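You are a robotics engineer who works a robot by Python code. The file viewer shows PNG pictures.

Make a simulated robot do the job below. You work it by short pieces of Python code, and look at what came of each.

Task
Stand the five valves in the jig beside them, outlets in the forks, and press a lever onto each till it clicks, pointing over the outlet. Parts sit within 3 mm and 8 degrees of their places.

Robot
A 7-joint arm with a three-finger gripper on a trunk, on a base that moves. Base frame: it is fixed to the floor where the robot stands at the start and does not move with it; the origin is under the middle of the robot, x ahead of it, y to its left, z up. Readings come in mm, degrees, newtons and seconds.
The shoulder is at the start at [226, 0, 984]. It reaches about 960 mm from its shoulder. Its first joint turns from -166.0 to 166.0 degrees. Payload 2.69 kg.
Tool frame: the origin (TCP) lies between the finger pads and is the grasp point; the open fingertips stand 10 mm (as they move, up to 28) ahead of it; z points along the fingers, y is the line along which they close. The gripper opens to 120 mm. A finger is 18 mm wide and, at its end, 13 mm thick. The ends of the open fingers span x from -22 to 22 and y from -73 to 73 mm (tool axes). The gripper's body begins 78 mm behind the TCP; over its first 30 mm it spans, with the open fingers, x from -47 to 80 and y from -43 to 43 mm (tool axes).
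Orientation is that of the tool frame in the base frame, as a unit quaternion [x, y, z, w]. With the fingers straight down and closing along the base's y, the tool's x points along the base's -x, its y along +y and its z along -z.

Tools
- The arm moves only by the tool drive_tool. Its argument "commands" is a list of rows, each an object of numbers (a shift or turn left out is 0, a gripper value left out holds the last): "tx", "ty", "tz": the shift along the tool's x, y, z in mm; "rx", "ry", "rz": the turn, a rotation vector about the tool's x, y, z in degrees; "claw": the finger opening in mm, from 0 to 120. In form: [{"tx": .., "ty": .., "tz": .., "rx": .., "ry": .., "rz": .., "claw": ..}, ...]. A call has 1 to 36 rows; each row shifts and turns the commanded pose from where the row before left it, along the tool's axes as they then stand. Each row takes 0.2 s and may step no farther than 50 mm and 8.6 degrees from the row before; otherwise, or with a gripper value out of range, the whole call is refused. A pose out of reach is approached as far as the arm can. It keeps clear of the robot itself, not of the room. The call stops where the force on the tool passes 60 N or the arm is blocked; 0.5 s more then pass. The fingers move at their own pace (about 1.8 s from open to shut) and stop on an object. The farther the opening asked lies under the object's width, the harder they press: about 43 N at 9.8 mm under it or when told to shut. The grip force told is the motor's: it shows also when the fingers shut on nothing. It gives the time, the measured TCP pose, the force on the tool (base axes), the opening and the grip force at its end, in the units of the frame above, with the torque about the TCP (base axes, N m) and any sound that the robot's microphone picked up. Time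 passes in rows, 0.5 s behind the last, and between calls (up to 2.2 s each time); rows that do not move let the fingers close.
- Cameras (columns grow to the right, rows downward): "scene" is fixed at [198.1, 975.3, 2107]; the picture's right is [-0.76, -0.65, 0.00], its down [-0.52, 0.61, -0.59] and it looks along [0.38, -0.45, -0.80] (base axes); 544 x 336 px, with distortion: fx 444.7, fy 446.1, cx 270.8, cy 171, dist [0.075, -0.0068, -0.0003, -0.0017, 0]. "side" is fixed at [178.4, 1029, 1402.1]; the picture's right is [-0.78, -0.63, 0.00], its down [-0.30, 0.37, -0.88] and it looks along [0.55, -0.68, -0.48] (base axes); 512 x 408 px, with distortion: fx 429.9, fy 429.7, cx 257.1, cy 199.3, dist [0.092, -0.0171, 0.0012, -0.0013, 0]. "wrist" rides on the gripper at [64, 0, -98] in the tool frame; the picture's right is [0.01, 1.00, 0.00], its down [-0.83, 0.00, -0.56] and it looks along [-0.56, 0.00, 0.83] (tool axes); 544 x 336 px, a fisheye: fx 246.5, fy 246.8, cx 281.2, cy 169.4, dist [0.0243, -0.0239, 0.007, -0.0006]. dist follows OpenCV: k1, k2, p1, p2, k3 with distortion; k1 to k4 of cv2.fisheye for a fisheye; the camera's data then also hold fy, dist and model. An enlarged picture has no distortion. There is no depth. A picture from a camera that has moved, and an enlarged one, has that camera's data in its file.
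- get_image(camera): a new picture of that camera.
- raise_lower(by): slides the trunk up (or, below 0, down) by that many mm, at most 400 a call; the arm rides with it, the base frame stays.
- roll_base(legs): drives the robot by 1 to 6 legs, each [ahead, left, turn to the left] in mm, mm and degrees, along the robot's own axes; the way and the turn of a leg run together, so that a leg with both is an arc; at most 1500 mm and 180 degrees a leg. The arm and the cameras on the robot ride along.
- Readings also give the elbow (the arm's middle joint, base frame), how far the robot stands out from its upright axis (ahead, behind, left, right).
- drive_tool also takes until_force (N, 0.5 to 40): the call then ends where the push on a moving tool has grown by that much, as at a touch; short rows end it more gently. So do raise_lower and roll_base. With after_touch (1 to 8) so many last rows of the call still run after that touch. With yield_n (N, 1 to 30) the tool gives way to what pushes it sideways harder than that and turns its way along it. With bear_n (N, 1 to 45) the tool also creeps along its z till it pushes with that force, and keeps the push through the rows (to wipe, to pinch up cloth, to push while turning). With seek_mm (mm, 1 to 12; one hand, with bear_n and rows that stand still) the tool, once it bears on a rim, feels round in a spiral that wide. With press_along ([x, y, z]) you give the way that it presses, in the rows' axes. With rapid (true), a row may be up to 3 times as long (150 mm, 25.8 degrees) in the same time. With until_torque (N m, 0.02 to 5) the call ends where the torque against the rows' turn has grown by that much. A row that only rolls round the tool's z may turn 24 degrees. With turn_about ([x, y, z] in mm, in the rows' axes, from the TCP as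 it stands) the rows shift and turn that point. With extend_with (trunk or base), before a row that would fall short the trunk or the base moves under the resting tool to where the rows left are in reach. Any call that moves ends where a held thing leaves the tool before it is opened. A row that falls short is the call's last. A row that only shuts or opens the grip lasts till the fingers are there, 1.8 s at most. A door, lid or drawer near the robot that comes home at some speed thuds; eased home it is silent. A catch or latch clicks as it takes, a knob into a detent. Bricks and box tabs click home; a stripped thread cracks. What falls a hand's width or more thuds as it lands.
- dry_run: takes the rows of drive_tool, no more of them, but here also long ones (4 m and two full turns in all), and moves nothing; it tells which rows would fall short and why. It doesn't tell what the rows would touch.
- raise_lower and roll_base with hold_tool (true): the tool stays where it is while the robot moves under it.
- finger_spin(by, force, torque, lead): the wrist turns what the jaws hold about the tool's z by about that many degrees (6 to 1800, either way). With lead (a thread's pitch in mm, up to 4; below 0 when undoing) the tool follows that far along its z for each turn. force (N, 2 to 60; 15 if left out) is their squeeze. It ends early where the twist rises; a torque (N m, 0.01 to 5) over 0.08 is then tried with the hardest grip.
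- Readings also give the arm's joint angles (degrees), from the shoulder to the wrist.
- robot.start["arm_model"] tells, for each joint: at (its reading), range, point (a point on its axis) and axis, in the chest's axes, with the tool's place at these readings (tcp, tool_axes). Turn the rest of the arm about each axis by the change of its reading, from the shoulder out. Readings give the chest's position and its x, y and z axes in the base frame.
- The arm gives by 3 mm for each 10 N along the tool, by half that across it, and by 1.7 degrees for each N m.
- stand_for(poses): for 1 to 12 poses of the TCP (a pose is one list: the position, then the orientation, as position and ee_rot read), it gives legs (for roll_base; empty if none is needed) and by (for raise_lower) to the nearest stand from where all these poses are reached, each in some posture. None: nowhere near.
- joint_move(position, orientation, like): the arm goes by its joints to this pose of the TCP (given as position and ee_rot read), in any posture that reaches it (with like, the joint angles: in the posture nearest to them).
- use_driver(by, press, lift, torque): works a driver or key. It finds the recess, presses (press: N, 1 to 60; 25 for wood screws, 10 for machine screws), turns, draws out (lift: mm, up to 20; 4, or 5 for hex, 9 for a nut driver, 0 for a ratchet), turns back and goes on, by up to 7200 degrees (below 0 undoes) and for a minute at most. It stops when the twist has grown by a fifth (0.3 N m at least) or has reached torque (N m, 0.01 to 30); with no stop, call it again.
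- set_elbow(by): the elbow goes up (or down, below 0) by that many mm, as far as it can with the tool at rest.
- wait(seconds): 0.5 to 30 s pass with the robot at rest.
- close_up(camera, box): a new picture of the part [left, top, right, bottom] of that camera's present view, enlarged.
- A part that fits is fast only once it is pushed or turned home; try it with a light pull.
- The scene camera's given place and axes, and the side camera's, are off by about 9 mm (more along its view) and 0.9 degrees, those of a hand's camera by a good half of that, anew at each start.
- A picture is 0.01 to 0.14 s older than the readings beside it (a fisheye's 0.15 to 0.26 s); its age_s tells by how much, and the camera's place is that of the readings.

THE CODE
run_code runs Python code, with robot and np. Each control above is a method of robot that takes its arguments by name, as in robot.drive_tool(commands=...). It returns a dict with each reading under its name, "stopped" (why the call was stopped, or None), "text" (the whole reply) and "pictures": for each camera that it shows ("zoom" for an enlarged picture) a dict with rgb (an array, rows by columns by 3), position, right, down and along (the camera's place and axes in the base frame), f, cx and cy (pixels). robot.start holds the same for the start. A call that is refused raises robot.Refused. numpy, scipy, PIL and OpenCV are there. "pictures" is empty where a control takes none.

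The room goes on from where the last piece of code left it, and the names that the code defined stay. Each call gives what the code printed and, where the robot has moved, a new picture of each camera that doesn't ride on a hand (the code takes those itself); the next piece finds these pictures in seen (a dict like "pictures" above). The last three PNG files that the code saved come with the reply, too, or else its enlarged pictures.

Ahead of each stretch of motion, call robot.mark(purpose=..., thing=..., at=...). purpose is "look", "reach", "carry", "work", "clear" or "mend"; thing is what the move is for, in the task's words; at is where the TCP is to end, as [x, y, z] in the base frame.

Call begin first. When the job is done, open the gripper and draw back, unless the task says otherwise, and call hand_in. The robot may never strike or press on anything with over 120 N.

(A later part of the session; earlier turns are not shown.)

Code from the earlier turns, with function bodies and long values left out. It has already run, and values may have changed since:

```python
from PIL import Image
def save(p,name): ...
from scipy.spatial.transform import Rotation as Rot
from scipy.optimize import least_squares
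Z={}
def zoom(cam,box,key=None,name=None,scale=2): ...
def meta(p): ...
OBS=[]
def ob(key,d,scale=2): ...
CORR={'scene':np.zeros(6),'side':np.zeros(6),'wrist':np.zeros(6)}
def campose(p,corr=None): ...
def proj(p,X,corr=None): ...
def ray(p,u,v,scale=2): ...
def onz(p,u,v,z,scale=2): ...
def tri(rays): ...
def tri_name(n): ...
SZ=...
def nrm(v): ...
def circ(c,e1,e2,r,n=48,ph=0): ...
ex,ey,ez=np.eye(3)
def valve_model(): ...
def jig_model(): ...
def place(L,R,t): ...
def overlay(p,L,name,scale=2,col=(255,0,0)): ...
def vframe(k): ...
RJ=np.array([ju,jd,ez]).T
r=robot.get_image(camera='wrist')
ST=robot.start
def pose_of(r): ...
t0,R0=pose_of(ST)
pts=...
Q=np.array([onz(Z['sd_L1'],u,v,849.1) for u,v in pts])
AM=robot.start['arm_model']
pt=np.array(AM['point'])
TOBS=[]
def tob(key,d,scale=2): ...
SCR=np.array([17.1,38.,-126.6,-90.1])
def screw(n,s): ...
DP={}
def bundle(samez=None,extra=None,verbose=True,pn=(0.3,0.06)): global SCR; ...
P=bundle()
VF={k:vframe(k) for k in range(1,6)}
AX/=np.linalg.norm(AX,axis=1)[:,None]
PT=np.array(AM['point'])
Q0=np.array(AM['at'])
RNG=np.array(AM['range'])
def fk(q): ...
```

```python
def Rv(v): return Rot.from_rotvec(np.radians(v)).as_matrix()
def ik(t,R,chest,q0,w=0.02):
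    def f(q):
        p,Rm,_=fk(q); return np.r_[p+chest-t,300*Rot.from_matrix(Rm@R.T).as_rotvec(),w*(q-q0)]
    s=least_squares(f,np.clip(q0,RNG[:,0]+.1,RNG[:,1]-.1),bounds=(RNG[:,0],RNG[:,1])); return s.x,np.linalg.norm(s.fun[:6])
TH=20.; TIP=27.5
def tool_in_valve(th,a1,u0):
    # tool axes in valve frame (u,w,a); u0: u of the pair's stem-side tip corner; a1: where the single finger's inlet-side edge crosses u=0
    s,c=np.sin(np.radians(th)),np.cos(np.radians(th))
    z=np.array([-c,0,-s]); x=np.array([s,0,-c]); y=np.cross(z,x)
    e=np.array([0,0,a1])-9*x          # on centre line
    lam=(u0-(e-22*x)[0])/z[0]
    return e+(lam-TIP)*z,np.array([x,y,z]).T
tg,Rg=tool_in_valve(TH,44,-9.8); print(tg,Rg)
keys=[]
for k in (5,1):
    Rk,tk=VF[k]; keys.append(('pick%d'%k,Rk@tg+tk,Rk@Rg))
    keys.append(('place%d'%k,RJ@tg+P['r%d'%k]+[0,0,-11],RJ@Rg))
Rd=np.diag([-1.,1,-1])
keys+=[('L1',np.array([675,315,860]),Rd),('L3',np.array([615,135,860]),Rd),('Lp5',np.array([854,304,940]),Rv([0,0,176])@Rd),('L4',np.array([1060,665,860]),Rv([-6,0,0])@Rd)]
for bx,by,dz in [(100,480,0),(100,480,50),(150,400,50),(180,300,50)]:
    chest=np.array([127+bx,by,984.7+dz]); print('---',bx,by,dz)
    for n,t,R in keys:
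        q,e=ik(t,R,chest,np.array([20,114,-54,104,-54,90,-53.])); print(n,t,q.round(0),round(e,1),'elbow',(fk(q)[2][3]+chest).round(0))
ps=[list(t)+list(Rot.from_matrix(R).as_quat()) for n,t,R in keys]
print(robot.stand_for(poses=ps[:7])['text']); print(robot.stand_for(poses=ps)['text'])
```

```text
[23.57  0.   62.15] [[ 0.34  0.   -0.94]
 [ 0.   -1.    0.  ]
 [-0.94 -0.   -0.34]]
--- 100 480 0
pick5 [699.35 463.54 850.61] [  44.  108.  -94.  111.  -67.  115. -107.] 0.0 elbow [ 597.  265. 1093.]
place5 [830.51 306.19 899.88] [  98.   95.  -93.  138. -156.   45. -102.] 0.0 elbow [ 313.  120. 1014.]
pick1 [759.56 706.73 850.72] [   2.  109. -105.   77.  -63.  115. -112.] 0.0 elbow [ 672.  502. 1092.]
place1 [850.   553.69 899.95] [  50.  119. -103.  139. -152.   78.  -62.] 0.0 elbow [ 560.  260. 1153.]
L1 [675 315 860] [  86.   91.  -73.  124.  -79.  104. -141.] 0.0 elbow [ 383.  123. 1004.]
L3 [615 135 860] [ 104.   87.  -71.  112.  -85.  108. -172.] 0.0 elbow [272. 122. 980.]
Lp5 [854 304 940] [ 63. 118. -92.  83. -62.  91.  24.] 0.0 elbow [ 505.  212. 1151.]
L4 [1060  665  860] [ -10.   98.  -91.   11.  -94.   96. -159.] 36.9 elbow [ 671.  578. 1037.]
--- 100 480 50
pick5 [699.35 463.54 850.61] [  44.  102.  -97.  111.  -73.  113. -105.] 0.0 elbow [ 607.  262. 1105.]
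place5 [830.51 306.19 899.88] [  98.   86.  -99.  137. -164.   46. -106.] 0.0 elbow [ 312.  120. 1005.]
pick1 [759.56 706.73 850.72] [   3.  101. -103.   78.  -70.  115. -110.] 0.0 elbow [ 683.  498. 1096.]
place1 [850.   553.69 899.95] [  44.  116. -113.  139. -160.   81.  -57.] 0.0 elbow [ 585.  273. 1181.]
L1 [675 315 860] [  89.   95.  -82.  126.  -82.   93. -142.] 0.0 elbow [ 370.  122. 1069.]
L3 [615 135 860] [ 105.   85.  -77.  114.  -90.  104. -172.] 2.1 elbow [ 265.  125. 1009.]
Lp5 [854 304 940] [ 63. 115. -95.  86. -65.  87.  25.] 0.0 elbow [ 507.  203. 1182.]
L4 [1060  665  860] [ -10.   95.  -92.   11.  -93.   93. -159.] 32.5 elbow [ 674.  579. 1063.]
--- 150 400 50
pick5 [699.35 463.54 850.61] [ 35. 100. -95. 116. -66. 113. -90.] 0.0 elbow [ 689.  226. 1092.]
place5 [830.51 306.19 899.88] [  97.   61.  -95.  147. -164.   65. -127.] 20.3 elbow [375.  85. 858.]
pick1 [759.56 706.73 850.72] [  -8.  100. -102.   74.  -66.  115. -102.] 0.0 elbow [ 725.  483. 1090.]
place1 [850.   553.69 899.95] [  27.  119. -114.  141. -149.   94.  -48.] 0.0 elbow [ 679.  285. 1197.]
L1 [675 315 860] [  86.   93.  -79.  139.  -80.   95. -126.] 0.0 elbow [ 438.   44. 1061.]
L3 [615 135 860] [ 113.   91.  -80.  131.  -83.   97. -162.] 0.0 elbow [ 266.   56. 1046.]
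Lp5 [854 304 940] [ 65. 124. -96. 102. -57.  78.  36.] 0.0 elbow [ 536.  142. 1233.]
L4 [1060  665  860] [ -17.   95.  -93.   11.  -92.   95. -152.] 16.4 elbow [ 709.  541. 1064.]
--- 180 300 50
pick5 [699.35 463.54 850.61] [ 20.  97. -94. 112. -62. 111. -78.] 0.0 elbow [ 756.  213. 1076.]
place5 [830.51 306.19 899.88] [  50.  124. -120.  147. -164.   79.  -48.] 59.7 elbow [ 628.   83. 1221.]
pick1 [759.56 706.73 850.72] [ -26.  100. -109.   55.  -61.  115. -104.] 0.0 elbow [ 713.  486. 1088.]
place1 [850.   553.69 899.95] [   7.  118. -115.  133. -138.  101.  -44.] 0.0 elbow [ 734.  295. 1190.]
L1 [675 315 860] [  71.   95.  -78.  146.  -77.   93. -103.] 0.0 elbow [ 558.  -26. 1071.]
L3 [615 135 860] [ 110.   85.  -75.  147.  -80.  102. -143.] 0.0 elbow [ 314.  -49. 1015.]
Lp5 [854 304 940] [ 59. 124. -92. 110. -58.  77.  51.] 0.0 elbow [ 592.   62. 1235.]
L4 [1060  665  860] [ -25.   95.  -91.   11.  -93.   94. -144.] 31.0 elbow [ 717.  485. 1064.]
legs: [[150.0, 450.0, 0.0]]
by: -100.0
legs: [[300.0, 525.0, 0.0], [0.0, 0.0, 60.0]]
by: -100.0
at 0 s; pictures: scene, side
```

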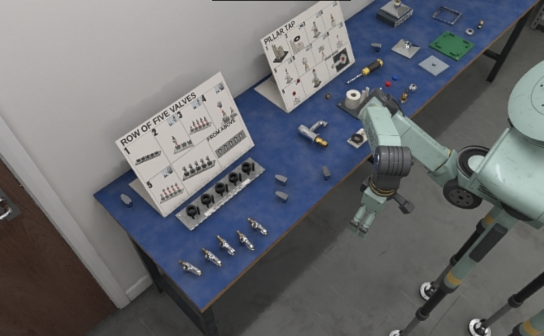

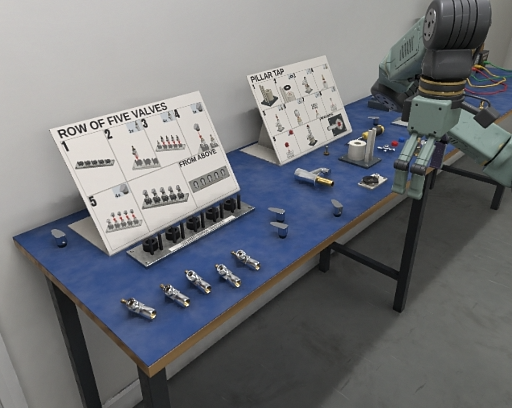

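```python
def axes_at(q):
    R=np.eye(3);A=[]
    for i in range(7):
        A.append(R@AX[i]); R=R@Rot.from_rotvec(AX[i]*np.radians(q[i]-Q0[i])).as_matrix()
    return np.array(A)
print(axes_at(np.zeros(7)))
E0=np.array([35.3,0,-360.]);F0=np.array([-35.3,0,-360.]); al=np.degrees(np.arctan2(35.3,360))
PSI=np.arange(0,181,5.)
def aik(t,R,base,dz):
    Rb=Rv([0,0,base[2]]); S=np.array([base[0],base[1],984.7+dz])+Rb@[226.9,0,0]
    W=Rb.T@(t-235.4*R[:,2]-S); d=np.linalg.norm(W)
    if d>719: return None
    q4=180-2*np.degrees(np.arcsin(d/2/361.73))+2*al
    R4=Rv([0,-q4,0]); W0=E0+R4@F0
    n=W/d; up=nrm(ez-n*n[2]); rt=np.cross(n,up)
    n0=nrm(W0); e0=nrm(E0-n0*(E0@n0)); B0=np.array([n0,e0,np.cross(n0,e0)])
    e=np.outer(np.cos(np.radians(PSI)),up)+np.outer(np.sin(np.radians(PSI)),rt)
    B=np.stack([np.tile(n,(len(PSI),1)),e,np.cross(n,e)],-1); R3=B@B0
    a=-Rot.from_matrix(R3).as_euler('ZYZ',degrees=True); a=np.c_[a[:,0]+180,-a[:,1],a[:,2]+180]
    Rw=np.transpose(R3@R4,(0,2,1))@(Rb.T@R@Rd)
    b=-Rot.from_matrix(Rw).as_euler('ZYZ',degrees=True); b=np.c_[b[:,0]+180*SG6,-b[:,1],b[:,2]+180*SG6]
    q=(np.c_[a,np.full(len(PSI),q4),b]+180)%360-180
    return q,(R3@E0)@Rb.T+S
for SG6 in (0,1):
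    q,el=aik(t0,R0,(0,0,0),0); i=np.argmin(np.linalg.norm(el-ST['elbow'],axis=1)); print(PSI[i],q[i],el[i])
```

```text
[[ 0.  0. -1.]
 [-0. -1.  0.]
 [-0.  0. -1.]
 [-0. -1. -0.]
 [-0. -0. -1.]
 [-0. -1.  0.]
 [-0. -0. -1.]]
90.0 [ -6.72 114.32 -54.19 104.63 125.81 114.32 127.4 ] [ 540.89   65.82 1151.8 ]
90.0 [ -6.72 114.32 -54.19 104.63 -54.19 114.32 -52.6 ] [ 540.89   65.82 1151.8 ]
at 0 s; pictures: none, as the robot has not moved
```

```python
from scipy.spatial.transform import Slerp
SG6=1
def margins(t,R,base,dz,minel=950):
    o=aik(t,R,base,dz)
    if o is None: return np.full(len(PSI),-50.)
    q,el=o; m=np.minimum(q-RNG[:,0],RNG[:,1]-q).min(1); m=np.minimum(m,q[:,5]-8); m=np.minimum(m,q[:,3]-20)
    return np.minimum(m,(el[:,2]-minel)/3)
def interp(a,b,s): return a[0]+(b[0]-a[0])*s, a[1]@Rot.from_rotvec(Rot.from_matrix(a[1].T@b[1]).as_rotvec()*s).as_matrix()
poses=[]
for k in (5,3,1):
    Rk,tk=VF[k]; a=(Rk@tg+tk+[0,0,10],Rk@Rg); b=(RJ@tg+P['r%d'%k]+[0,0,-11],RJ@Rg); Ru=Rk@Rv([0,0,30]); c=(Ru@tg+tk,Ru@Rg)
    poses+=[(a[0]-a[1][:,2]*50,a[1]),a,c,(c[0]+[0,0,50],c[1]),interp((c[0]+[0,0,60],c[1]),(b[0]+[0,0,40],b[1]),.5),b,(b[0]-b[1][:,2]*50+[0,0,20],b[1])]
print(Ru)
out=[]
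for bx in (-50,0,50,100,150,200):
  for by in (300,400,450,500,550,600,700):
    for dz in (-100,-50,0,50):
        M=np.array([margins(t,R,(bx,by,0),dz) for t,R in poses]); out.append((M.max(1).min(),M.min(0).max(),bx,by,dz,PSI[M.argmax(1)]))
out.sort(key=lambda o:-o[0])
for o in out[:25]: print(np.round(o[:5],1),o[5].astype(int))
```

```text
[[-0.01  0.16  0.99]
 [-0.   -0.99  0.16]
 [ 1.   -0.    0.01]]
[  3.6  -3.4   0.  700.    0. ] [60 60 75 70 95 90 85 50 55 70 70 95 85 85 50 55 65 65 95 90 90]
[  2.9  -4.   50.  600.    0. ] [60 60 75 70 95 85 85 55 60 75 75 95 90 75 50 55 70 70 90 85 65]
[  2.9  -5.6   0.  550.    0. ] [55 60 70 70 95 85 85 45 50 75 70 95 90 90 35 45 65 65 90 60 70]
[  2.8  -4.5  50.  700.    0. ] [ 60  60  75  70 100  90  85  55  60  70  70  95  85  85  55  60  70  70  95  90  75]
[  2.7  -5.8   0.  600.    0. ] [55 60 70 70 90 85 85 50 55 70 70 95 90 90 40 50 70 65 95 80 80]
[  2.6  -5.1   0.  700.   50. ] [60 60 80 75 90 95 90 50 55 70 70 95 90 90 50 55 70 65 95 95 95]
[  2.6  -5.4  50.  550.    0. ] [60 60 75 75 95 85 80 55 55 75 75 95 90 65 45 50 75 70 90 60 65]
[  2.5  -4.  100.  700.    0. ] [ 60  65  75  70 105  90  80  60  60  75  75  95  85  75  60  60  75  75  95  90  65]
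[  2.   -6.1  50.  500.    0. ] [60 60 75 75 95 90 75 50 55 75 75 90 90 65 40 45 70 70 90 65 65]
[  2.   -3.3 -50.  700.   50. ] [55 55 85 80 90 90 90 40 45 65 65 90 90 90 40 45 70 65 95 95 95]
[  1.6  -5.3  50.  700.   50. ] [ 60  60  75  75  95  95  90  55  60  75  70  95  90  90  55  60  70  70  95 100  95]
[  0.9  -7.1 100.  700.   50. ] [ 65  65  75  75  95  90  85  60  60  75  75  95  90  85  60  60  75  75  90 100  85]
[  0.7  -6.2  50.  450.    0. ] [60 60 75 75 95 90 70 50 55 80 80 90 70 65 30 40 70 70 85 65 70]
[  0.2  -6.5   0.  550.   50. ] [ 55  60  70  70  95  95  95  45  50  75  75  95 100 100  35  45  70  65  90  55  60]
[  0.   -5.4   0.  700.  -50. ] [ 55  60  70  70 100  85  80  50  55  70  65  95  80  80  50  55  65  65  95  80  80]
[ -0.1  -6.2 -50.  600.    0. ] [50 55 65 65 90 85 85 35 45 65 65 95 85 90 35 40 60 55 95 75 75]
[ -0.1  -5.1 -50.  600.   50. ] [50 55 70 65 85 90 90 40 45 70 65 95 95 95 35 40 60 60 95 80 80]
[ -0.3  -5.  -50.  700.    0. ] [55 55 80 75 95 90 85 40 45 65 60 90 80 85 40 45 65 60 95 90 90]
[ -0.4  -6.2  50.  700.  -50. ] [ 60  60  70  70 105  85  80  55  60  70  70  95  80  80  55  55  70  70  95  80  75]
[ -1.   -7.4   0.  600.  -50. ] [55 60 70 70 95 80 80 45 50 70 70 95 80 80 40 45 65 65 95 75 80]
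[ -1.3  -6.4  50.  550.   50. ] [ 60  60  75  75  95  95  95  55  60  75  75  95 100 100  50  50  75  75  90  50  60]
[ -1.4  -7.3   0.  500.    0. ] [55 55 75 70 95 85 85 40 50 75 75 95 90 85 30 35 65 65 90 65 70]
[ -1.5  -8.6   0.  550.  -50. ] [55 55 70 70 95 80 80 45 50 70 70 95 80 80 30 40 65 65 90 75 80]
[ -1.6  -5.9  50.  600.  -50. ] [60 60 70 70 95 80 80 55 55 75 75 95 80 75 50 55 70 70 90 80 70]
[ -1.6  -7.1   0.  500.   50. ] [ 55  60  75  75  95  95  95  45  50  75  75  90 100  95  35  40  65  65  90  50  60]
at 0 s; pictures: none, as the robot has not moved
```

```python
for bx,by,dz in [(0,550,0),(50,550,0),(50,550,50),(100,550,50),(100,700,50),(150,700,50),(200,800,50),(50,450,30),(150,450,-100)]:
    M=np.array([margins(t,R,(bx,by,0),dz,900) for t,R in poses]); print(bx,by,dz,M.max(1).round(0).astype(int))
for t,R in poses[:7]+poses[14:]:
    m=margins(t,R,(50,550,0),20,900); q,el=aik(t,R,(50,550,0),20); i=m.argmax(); print(t.round(0),PSI[m>0],q[i].round(0),el[i].round(0))
```

```text
0 550 0 [ 3  6 14 10 27 19 24  3  6 15 11 25  9 15  3  6 14 10 23  8 13]
50 550 0 [ 3  6 14 10 27 19 16  3  5 16 13 24  9  7  3  6 14 11 23  7  6]
50 550 50 [ 7 10 18 14 29 13 16  7  9 20 16 27  1  7  6  9 18 14 26 -1  4]
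100 550 50 [ 6  9 19 15 21 14  9  7 10 21 17 18  0 -1  7  9 20 17 23 -3 -3]
100 700 50 [ 6 10 14 11  9  9  7  7  9 19 15 27 18 14  7 10 19 15 23  3  2]
150 700 50 [ 7 11 15 12  8  6  4  5  9 19 15 19 15  8  6  9 19 15 14  3 -5]
200 800 50 [ 9 11  2  1  3 20 24  7 10 18 14 13  8  4  7 10 18 15 12  7  1]
50 450 30 [ 5  9 18 15 25  6  7  6  9 20 16 25  0  4  3  9 18 14 21  9 10]
150 450 -100 [-4 -2 10  6 17  2 -2 -5  0 13  9 13 -2 -6 -5 -3 10  6 11  4  0]
[717. 487. 901.] [55. 60. 65.] [  42.  119. -103.   96.  -66.  110. -126.] [ 536.  359. 1170.]
[699. 464. 861.] [50. 55. 60. 65. 70.] [  46.  116. -106.  102.  -69.  106. -124.] [ 527.  338. 1157.]
[699. 452. 854.] [55. 60. 65. 70. 75. 80. 85. 90. 95.] [  62.  107.  -94.  100.  -62.   99. -141.] [ 470.  261. 1105.]
[699. 452. 904.] [60. 65. 70. 75. 80. 85. 90.] [  62.  110.  -89.   98.  -58.  103. -141.] [ 465.  267. 1128.]
[765. 379. 927.] [ 65.  70.  75.  80.  85.  90.  95. 100. 105. 110. 115. 120. 125.] [  81.   95.  -72.  116.  -94.   84. -141.] [ 367.  202. 1048.]
[831. 306. 900.] [ 75.  80.  85.  90.  95. 100. 105.] [  96.   84.  -91.  123. -148.   38. -123.] [274. 190. 966.]
[784. 310. 937.] [ 70.  75.  80.  85.  90.  95. 100. 105. 110.] [ 104.   95.  -90.  131. -146.   35. -114.] [ 227.  193. 1038.]
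[773. 733. 902.] [40. 45. 50. 55.] [  -2.  120. -126.   67.  -53.  109. -131.] [ 598.  590. 1167.]
[760. 707. 861.] [40. 45. 50. 55. 60. 65.] [   5.  117. -121.   75.  -58.  106. -126.] [ 607.  553. 1152.]
[761. 695. 854.] [ 45.  50.  55.  60.  65.  70.  75.  80.  85.  90.  95. 100.] [  26.  105.  -97.   82.  -60.   99. -133.] [ 607.  431. 1094.]
[761. 695. 904.] [55. 60. 65. 70. 75. 80. 85. 90. 95.] [  25.  112.  -98.   80.  -53.  101. -135.] [ 596.  440. 1134.]
[806. 624. 927.] [ 65.  70.  75.  80.  85.  90.  95. 100. 105. 110. 115. 120.] [  47.   99.  -76.  113.  -99.   91. -117.] [ 543.  314. 1072.]
[850. 554. 900.] [55. 60. 65. 70. 75. 80. 85. 90.] [  58.  115. -107.  133. -161.   66.  -66.] [ 480.  288. 1150.]
[803. 557. 937.] [ 55.  60.  65.  70.  75.  80.  85.  90.  95. 100. 105.] [  65.  114.  -96.  141. -155.   70.  -72.] [ 447.  265. 1149.]
at 0 s; pictures: none, as the robot has not moved
```

```python
NST=0
def upd(r,show=True):
    global ST,NST
    ST=r; NST+=1
    if show:
        print('t',r['time_s'],'pos',r['position'],'q',r['ee_rot'],'F',r['ft_force'],'T',r['ft_torque'],'gap',r['finger_gap'],'grip',r['grip_force'],'\n  J',r['joint angles'],'elbow',r['elbow'],'chest',r['chest position'],'stopped',r['stopped'])
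        known=('time_s','position','ee_rot','ft_force','ft_torque','finger_gap','grip_force','joint angles','elbow','trunk travel','robot x','stands out','chest')
        for l in r['text'].split('\n'):
            if not l.startswith(known): print('  >',l)
    return r
def zoom(cam,box,key=None,name=None,scale=2):
    r=robot.close_up(camera=cam,box=[int(round(b)) for b in box]); p=r['pictures']['zoom']; p['cam']=cam; p['st']=NST; p['tool']=pose_of(ST)
    if key: Z[key]=p
    if name:
        im=Image.fromarray(p['rgb']); im=im.resize((im.width*scale,im.height*scale),Image.LANCZOS); im.save(name)
    return p
robot.mark(purpose='reach',thing='first valve',at=[699,464,861])
upd(robot.roll_base(legs=[[30,570,0]]))
p=robot.get_image(camera='wrist')['pictures']['wrist']; Image.fromarray(p['rgb']).resize((1088,672)).save('c.png'); print(meta(p))
```

```text
t 4.9 pos [400.3, 904.7, 1083.3] q [0.001, 1.0, 0.0, 0.0] F [0.6, 0.2, -0.6] T [0.03, -0.03, -0.01] gap 119.8 grip 0.0 
  J [-6.7, 114.4, -54.3, 104.4, -54.2, 114.3, -53.0] elbow [568.6, 633.3, 1150.1] chest [156.8, 567.1, 984.7] stopped None
{'position': array([ 336.3,  904.9, 1182. ]), 'right': array([-0.,  1.,  0.]), 'down': array([0.83, 0.  , 0.56]), 'along': array([ 0.56,  0.  , -0.83]), 'f': 246.5, 'cx': 281.2, 'cy': 169.4, 'fy': 246.8, 'dist': array([ 0.02, -0.02,  0.01, -0.  ]), 'model': 'fisheye', 'age_s': 0.192}
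at 5 s; pictures: scene, side, c.png
```

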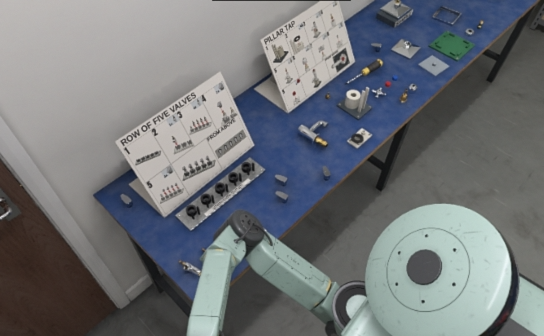

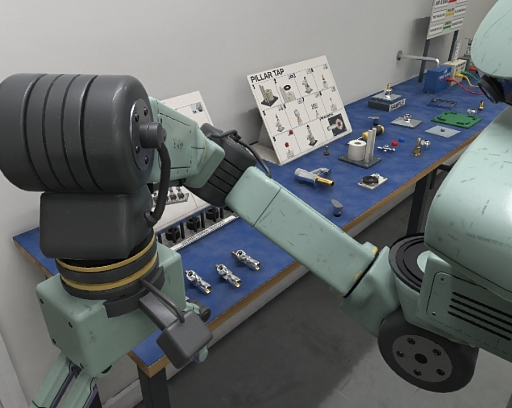

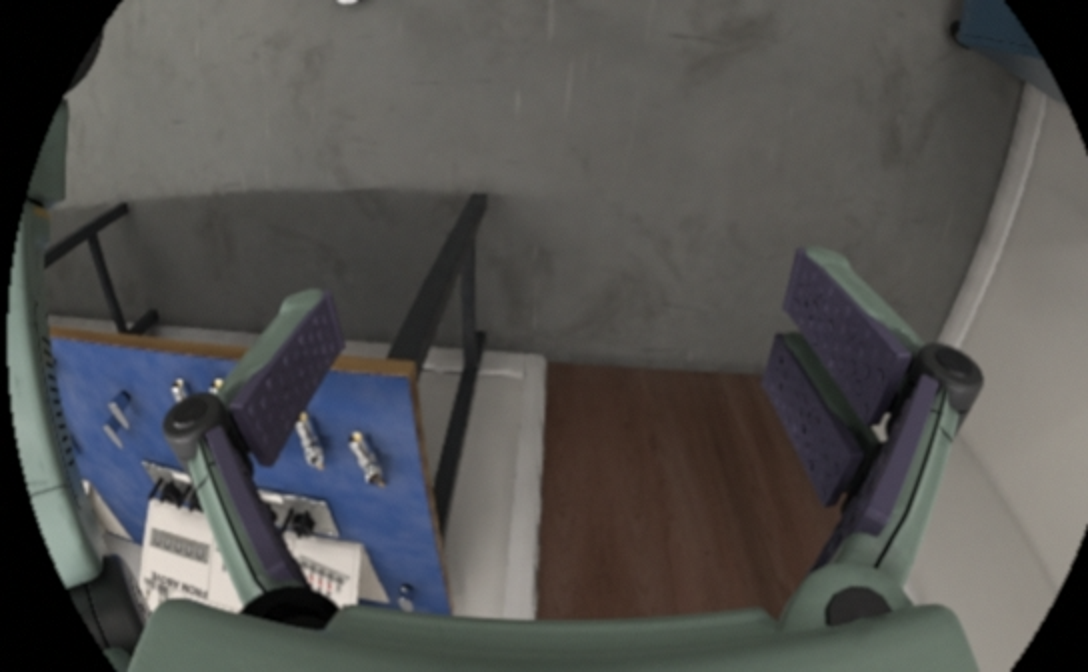

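```python
zoom('wrist',[125,175,235,305],'w1_a','a.png')
zoom('wrist',[40,175,130,290],'w1_b','b.png')
zoom('side',[20,250,220,408],'sd_g1','c.png')
def rows_for(wps,start=None,smooth=True,rotstep=7.5):
    # wps: (t,R,mm per row,claw or None)
    t,R=start or pose_of(ST); seq=[(t,R)]; cl=[None]
    for w in wps:
        a=seq[-1]; b=(np.array(w[0],float),w[1]); ang=np.degrees(Rot.from_matrix(a[1].T@b[1]).magnitude())
        n=int(max(1,np.ceil(np.linalg.norm(b[0]-a[0])/w[2]),np.ceil(ang/rotstep)))
        for i in range(1,n+1): seq.append(interp(a,b,i/n)); cl.append(w[3] if len(w)>3 else None)
    if smooth:
        s=[seq[0]]+seq+[seq[-1]]; s=[interp(s[i],s[i+1],.5) for i in range(len(s)-1)]; seq=s; cl=cl+[cl[-1]]
    rows=[]
    for a,b,c in zip(seq[:-1],seq[1:],cl[1:]):
        d=a[1].T@(b[0]-a[0]); rv=np.degrees(Rot.from_matrix(a[1].T@b[1]).as_rotvec())
        row=dict(zip(('tx','ty','tz','rx','ry','rz'),[round(float(x),3) for x in np.r_[d,rv]]))
        if c is not None: row['claw']=float(c)
        rows.append(row)
    return rows
def go(wps,smooth=True,rotstep=7.5,tail=(),start=None,**kw):
    rows=rows_for(wps,start=start,smooth=smooth,rotstep=rotstep)+list(tail); r=upd(robot.drive_tool(commands=rows,**kw))
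    t,R=pose_of(r); print('  rows',len(rows),'err',t-wps[-1][0],np.degrees(Rot.from_matrix(R@wps[-1][1].T).as_rotvec())); return r
Rk,tk=VF[5]; a=(Rk@tg+tk+[0,0,10],Rk@Rg); Ru=Rk@Rv([0,0,30]); c=(Ru@tg+tk,Ru@Rg); b=(RJ@tg+P['r5']+[0,0,-11],RJ@Rg)
rows=rows_for([(a[0]-a[1][:,2]*60,a[1],200),(a[0],a[1],100),(c[0],c[1],100),(c[0]+[0,0,50],c[1],100),(b[0]+[0,0,40],b[1],100),(b[0],b[1],100)],smooth=False,rotstep=30)
print(robot.dry_run(commands=rows)['text'])
```

```text
every row is in reach
at 5 s; pictures: scene, side, a.png, b.png, c.png
```

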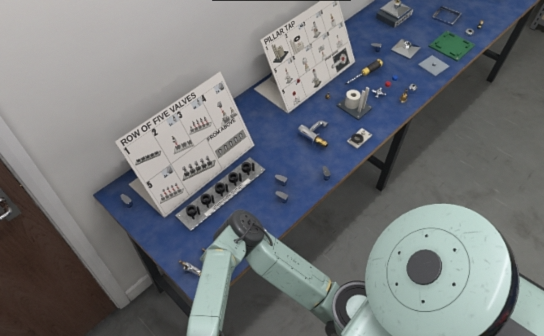

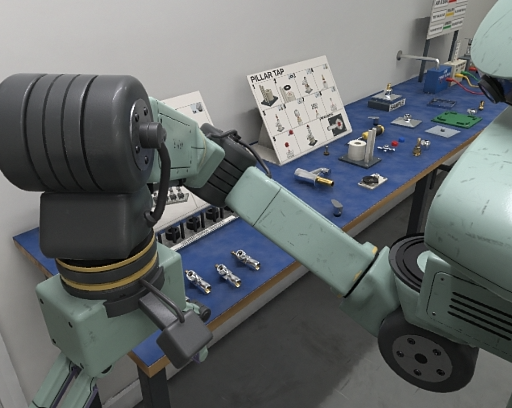

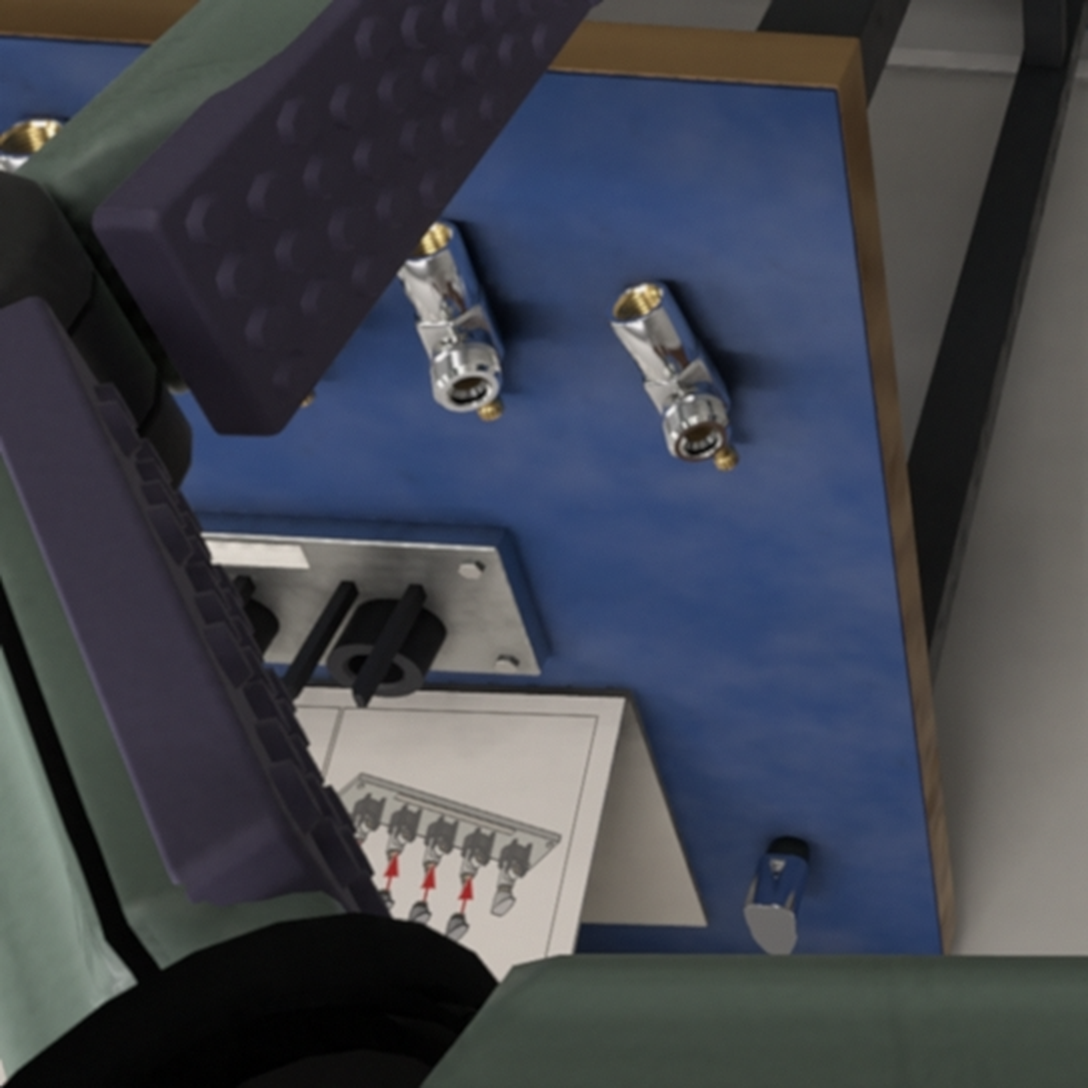

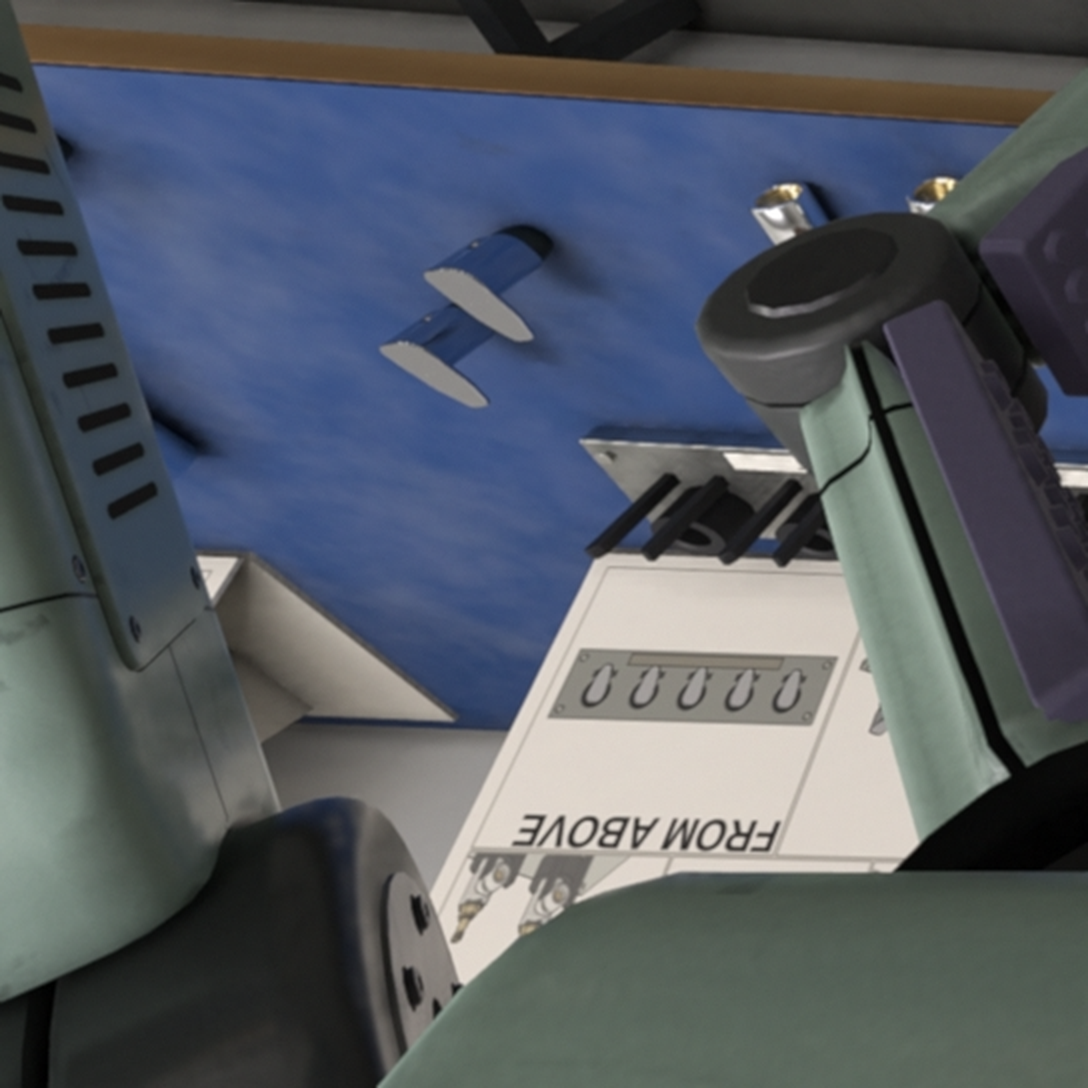

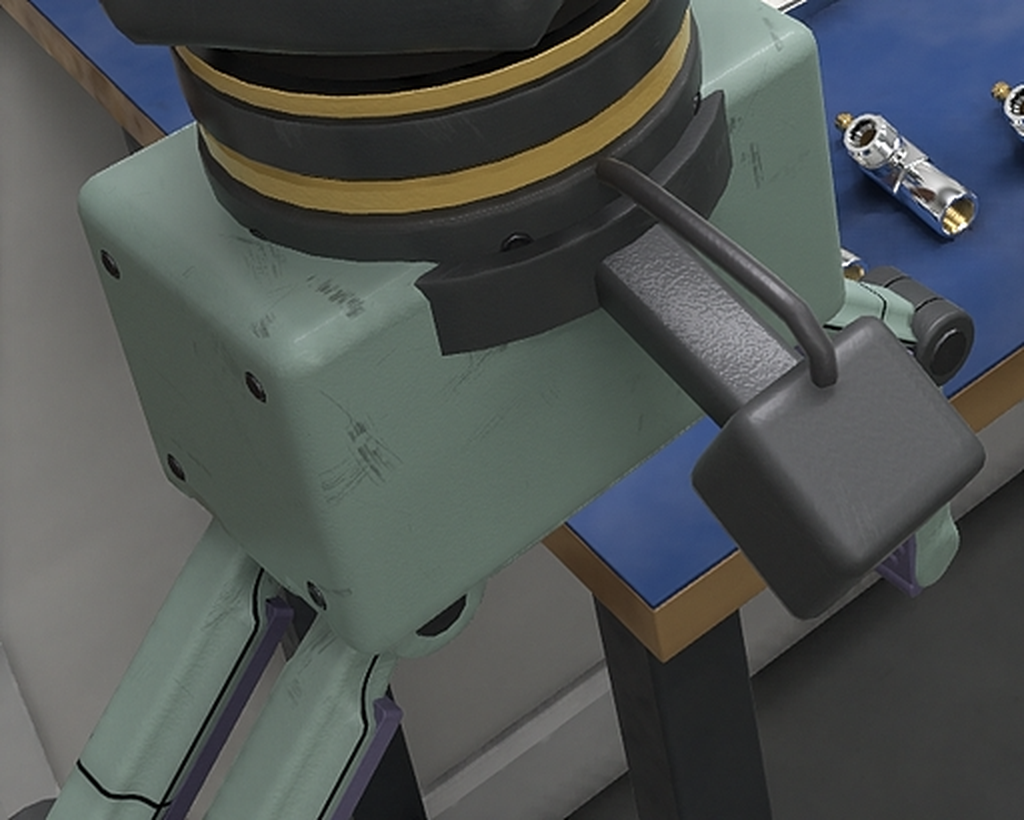

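```python
ob('w1_a',dict(i1=(639,302),o1=(699,443),s1=(726,459),o2=(468,393),s2=(490,409),bFL=(470,571),bBL=(505,665),cFL=(497,547),cBL=(540,673),r1=(376,669),kBL=(625,698),kbackL=(707,926),tFL=(837,91)))
ob('w1_b',dict(i5=(780,196),cFR=(582,441),kBR=(597,555),pBL=(243,558),pbackL=(455,721)))
ob('sd_g1',dict(tFL=(653,609)))
tob('sd_g1',dict(A=(109,264),B=(255,387),C=(175,467),D=(316,595)))
SZ[8]=(['kbackL','pbackL'],.4); SZ.append((['tFL','tBL'],.5))
P=bundle()
for n in ['r1','r5','i5','s5','o5','cFL','tFL','tBL']: print(n,P[n])
VF={k:vframe(k) for k in range(1,6)}
Rk,tk=VF[5]; Ra=Rk@Rv([0,0,4])@Rg; ta=Rk@(tg+[12,0,-4])+tk
robot.mark(purpose='reach',thing='first valve',at=list(ta))
go([(ta-Ra[:,2]*50,Ra,42,27)])
p=robot.get_image(camera='wrist')['pictures']['wrist']; Image.fromarray(p['rgb']).resize((1088,672)).save('c.png')
```

```text
{'scene': array([ 1.01,  0.25,  7.28, -0.51,  0.74, -0.1 ]), 'side': array([ 8.5 , -3.33, -5.91, -0.4 , -0.15,  0.44]), 'wrist': array([ 1.59, -2.81, -2.78, -0.05, -0.11, -0.04])} [  17.05   40.56 -127.91  -91.96] rms 0.53
{0: array([-0.  ,  0.  , -0.01, -0.01, -0.03, -0.03]), 1: array([ 0.02,  0.02,  0.01, -0.  ,  0.02,  0.03])}
bad w0_jig r1 [-2.02  0.42]
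bad w0_l pBR [ 1.87 -1.41]
r1 [869.68 552.39 851.16]
r5 [850.34 306.52 851.1 ]
i5 [634.65 454.96 832.25]
s5 [710.38 452.21 832.91]
o5 [674.66 467.38 856.51]
cFL [823.38 601.55 831.97]
tFL [619.01 759.11 823.48]
tBL [1172.67  714.86  823.47]
1 len 75.9 ao 40.3 ur 27.4 lean 29.4 yaw 8.9
2 len 76.1 ao 40.1 ur 27.6 lean 30.2 yaw -1.7
3 len 75.9 ao 39.7 ur 27.4 lean 29.9 yaw -8.5
4 len 76.0 ao 39.8 ur 27.3 lean 29.9 yaw -11.0
5 len 75.8 ao 39.7 ur 27.6 lean 30.1 yaw -2.1
t 8.4 pos [712.8, 490.7, 905.2] q [0.059, 0.959, -0.218, -0.171] F [-0.1, 0.2, 0.5] T [0.0, -0.02, -0.02] gap 26.0 grip 0.1 
  J [45.0, 114.9, -96.8, 91.8, -67.9, 115.1, -129.6] elbow [511.9, 359.6, 1132.4] chest [156.8, 567.6, 984.9] stopped None
  > joints allow a turn about the tool's z of: [300.0, -40.0]
  rows 15 err [ 2.19 -0.05 -0.66] [ 0.13  0.18 -0.23]
at 8 s; pictures: scene, side, c.png
```

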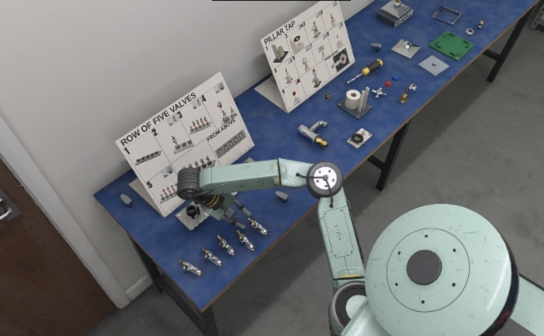

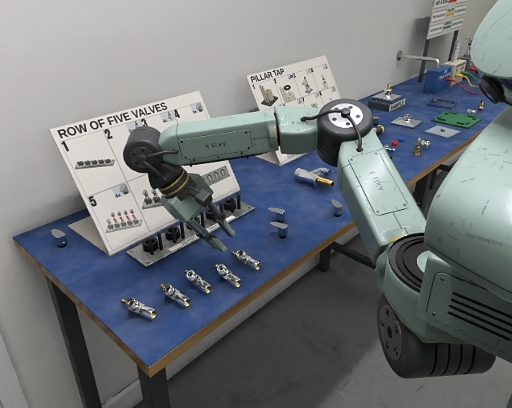

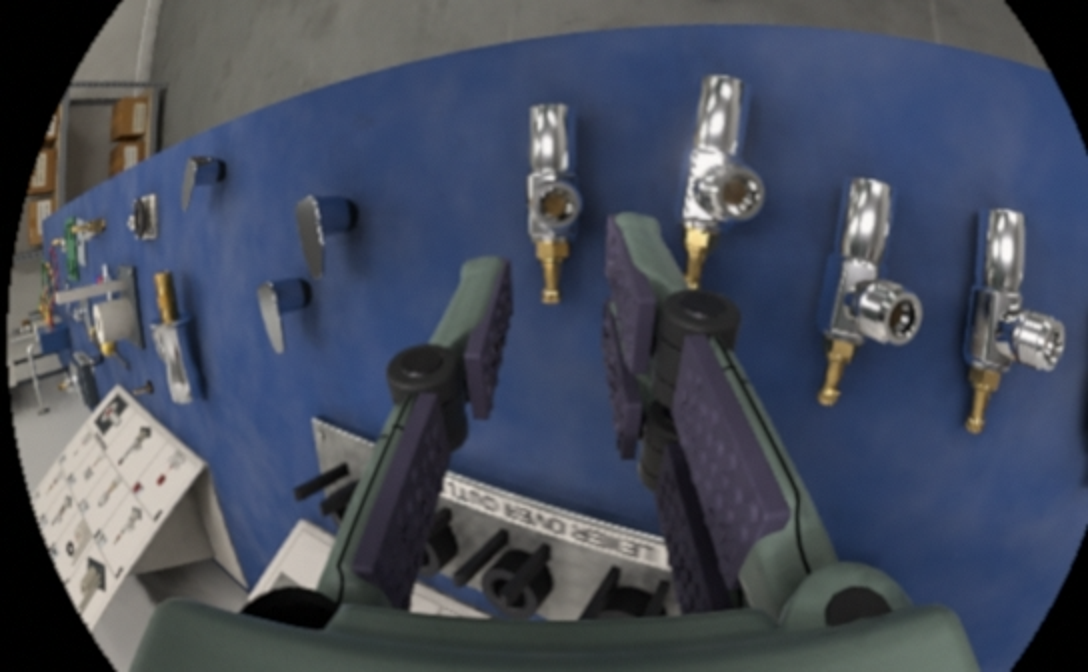

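```python
zoom('wrist',[220,30,400,210],'w2_a','a.png')
zoom('wrist',[140,190,350,320],'w2_b','b.png')
zoom('side',[160,180,275,290],'sd_g2','c.png')
```

```text
at 8 s; pictures: a.png, b.png, c.png
```

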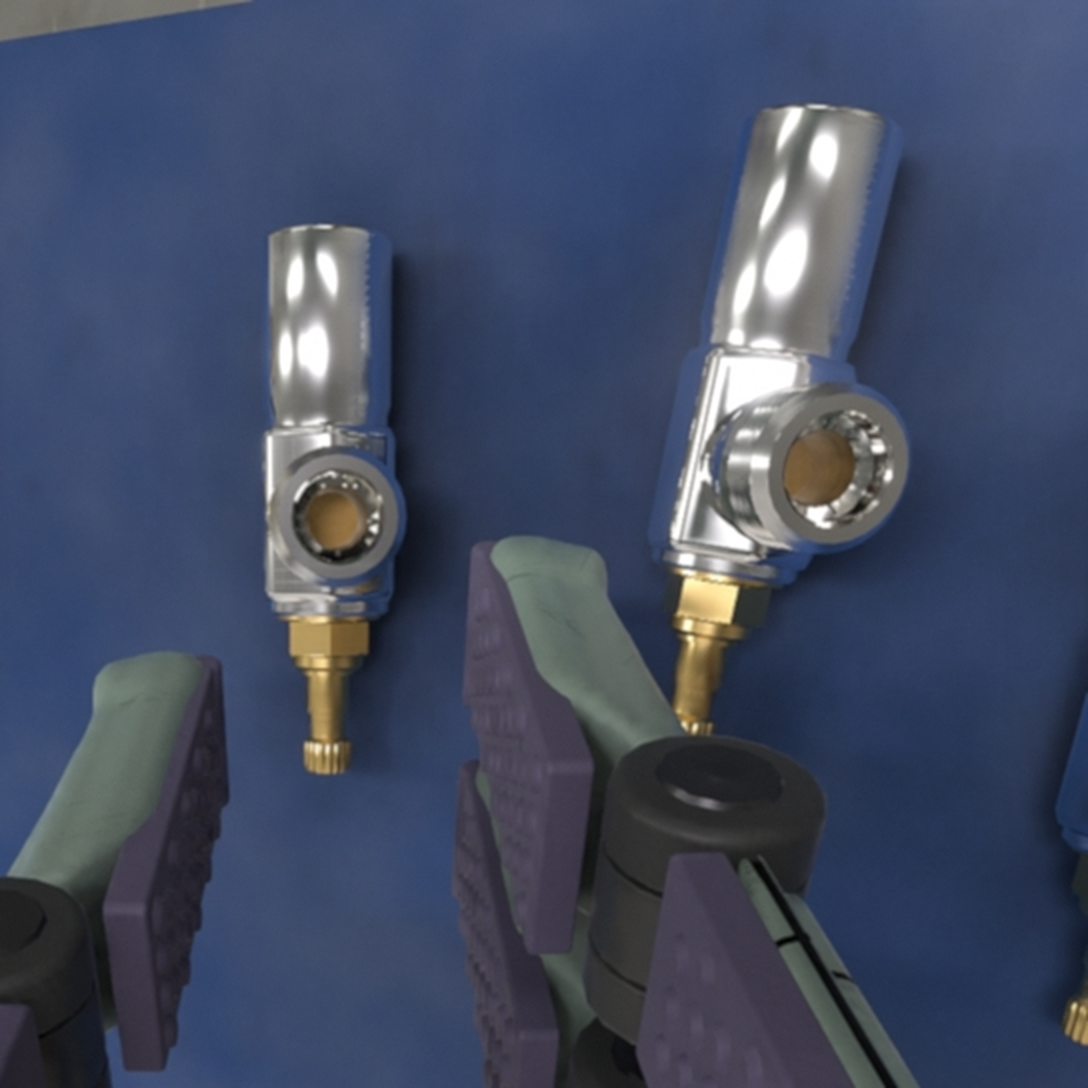

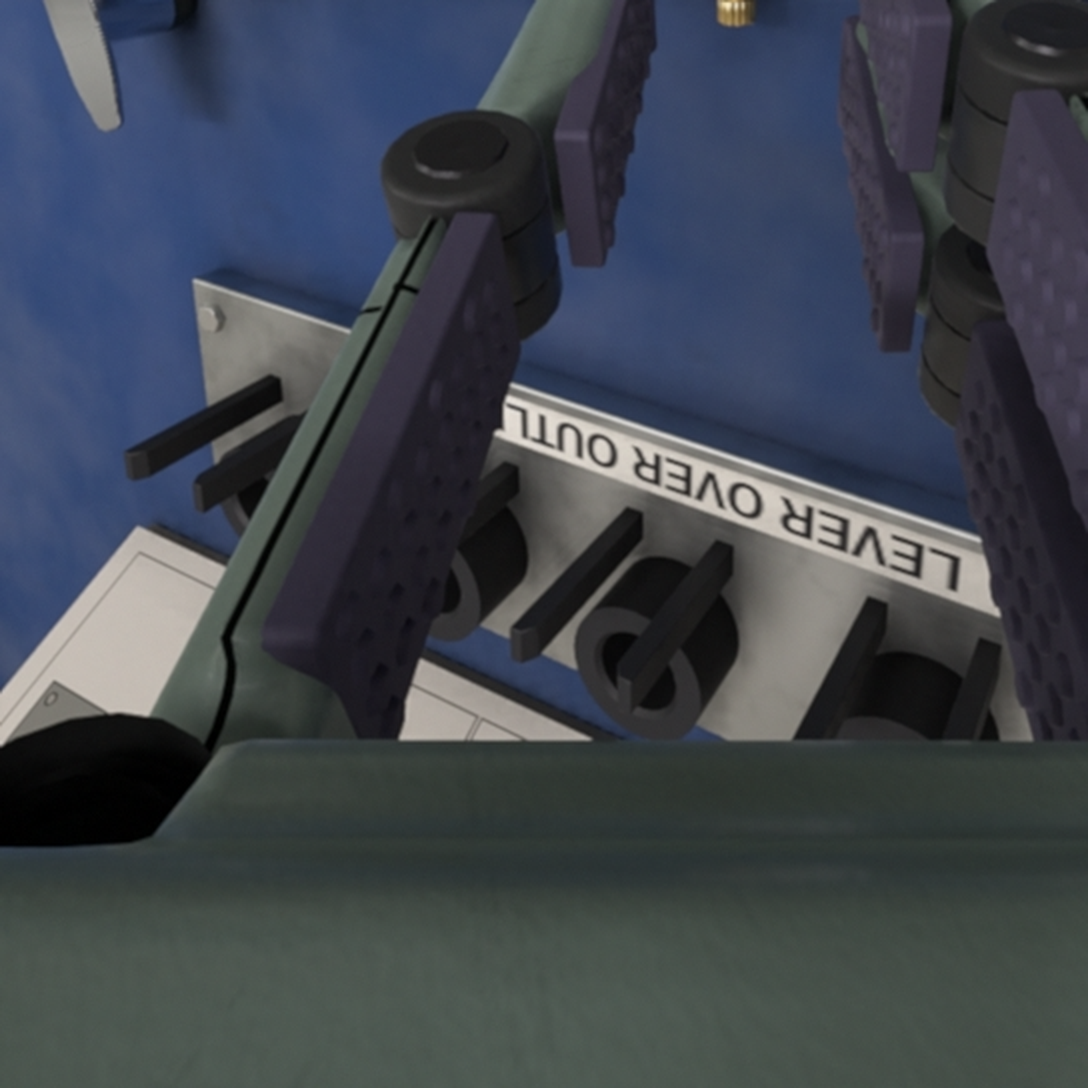

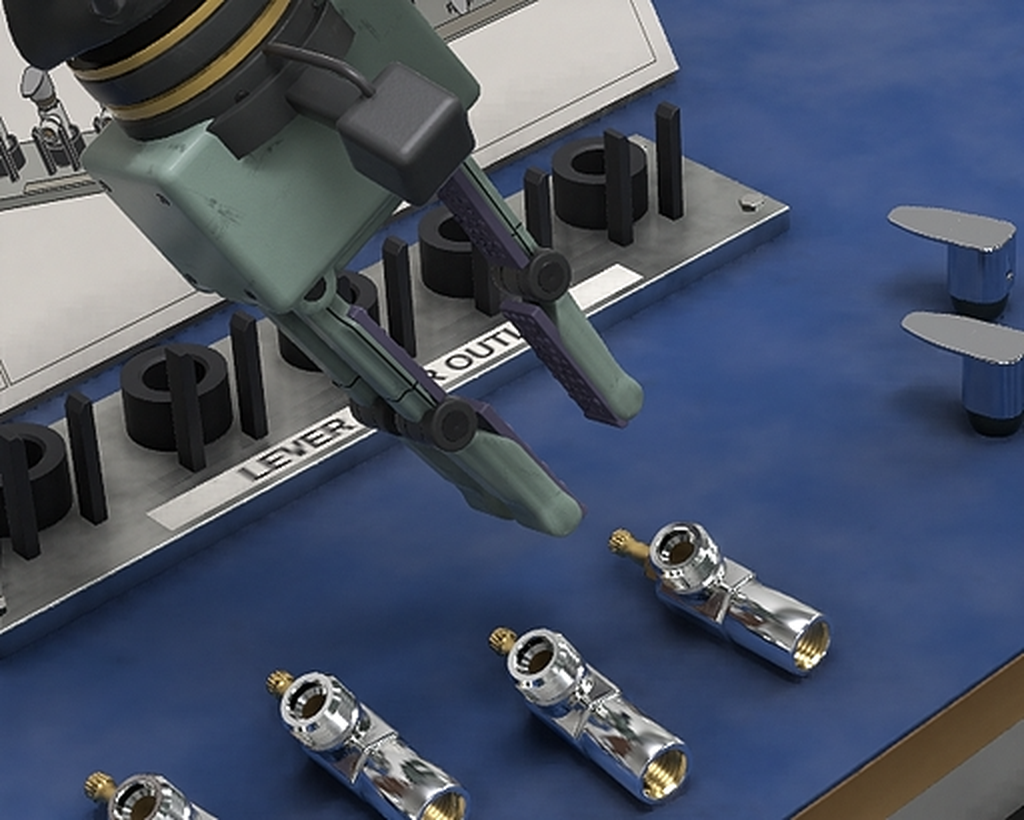

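```python
zoom('wrist',[400,80,540,225],'w2_c','a.png')
zoom('wrist',[70,60,190,280],'w2_d','b.png')
zoom('scene',[185,175,280,255],'sc_g2','c.png')
print(meta(Z['w2_c']))
```

```text
{'position': array([ 686.6,  542.5, 1006.9]), 'right': array([ 0.04,  0.9 , -0.44]), 'down': array([0.97, 0.07, 0.22]), 'along': array([ 0.23, -0.43, -0.87]), 'f': 400.7, 'cx': -209.1, 'cy': 325.3, 'age_s': 0.198, 'cam': 'wrist', 'st': 2, 'tool': (array([712.8, 490.7, 905.2]), array([[-0.93,  0.04, -0.35],
       [ 0.19,  0.9 , -0.4 ],
       [ 0.3 , -0.44, -0.85]]))}
at 8 s; pictures: a.png, b.png, c.png
```

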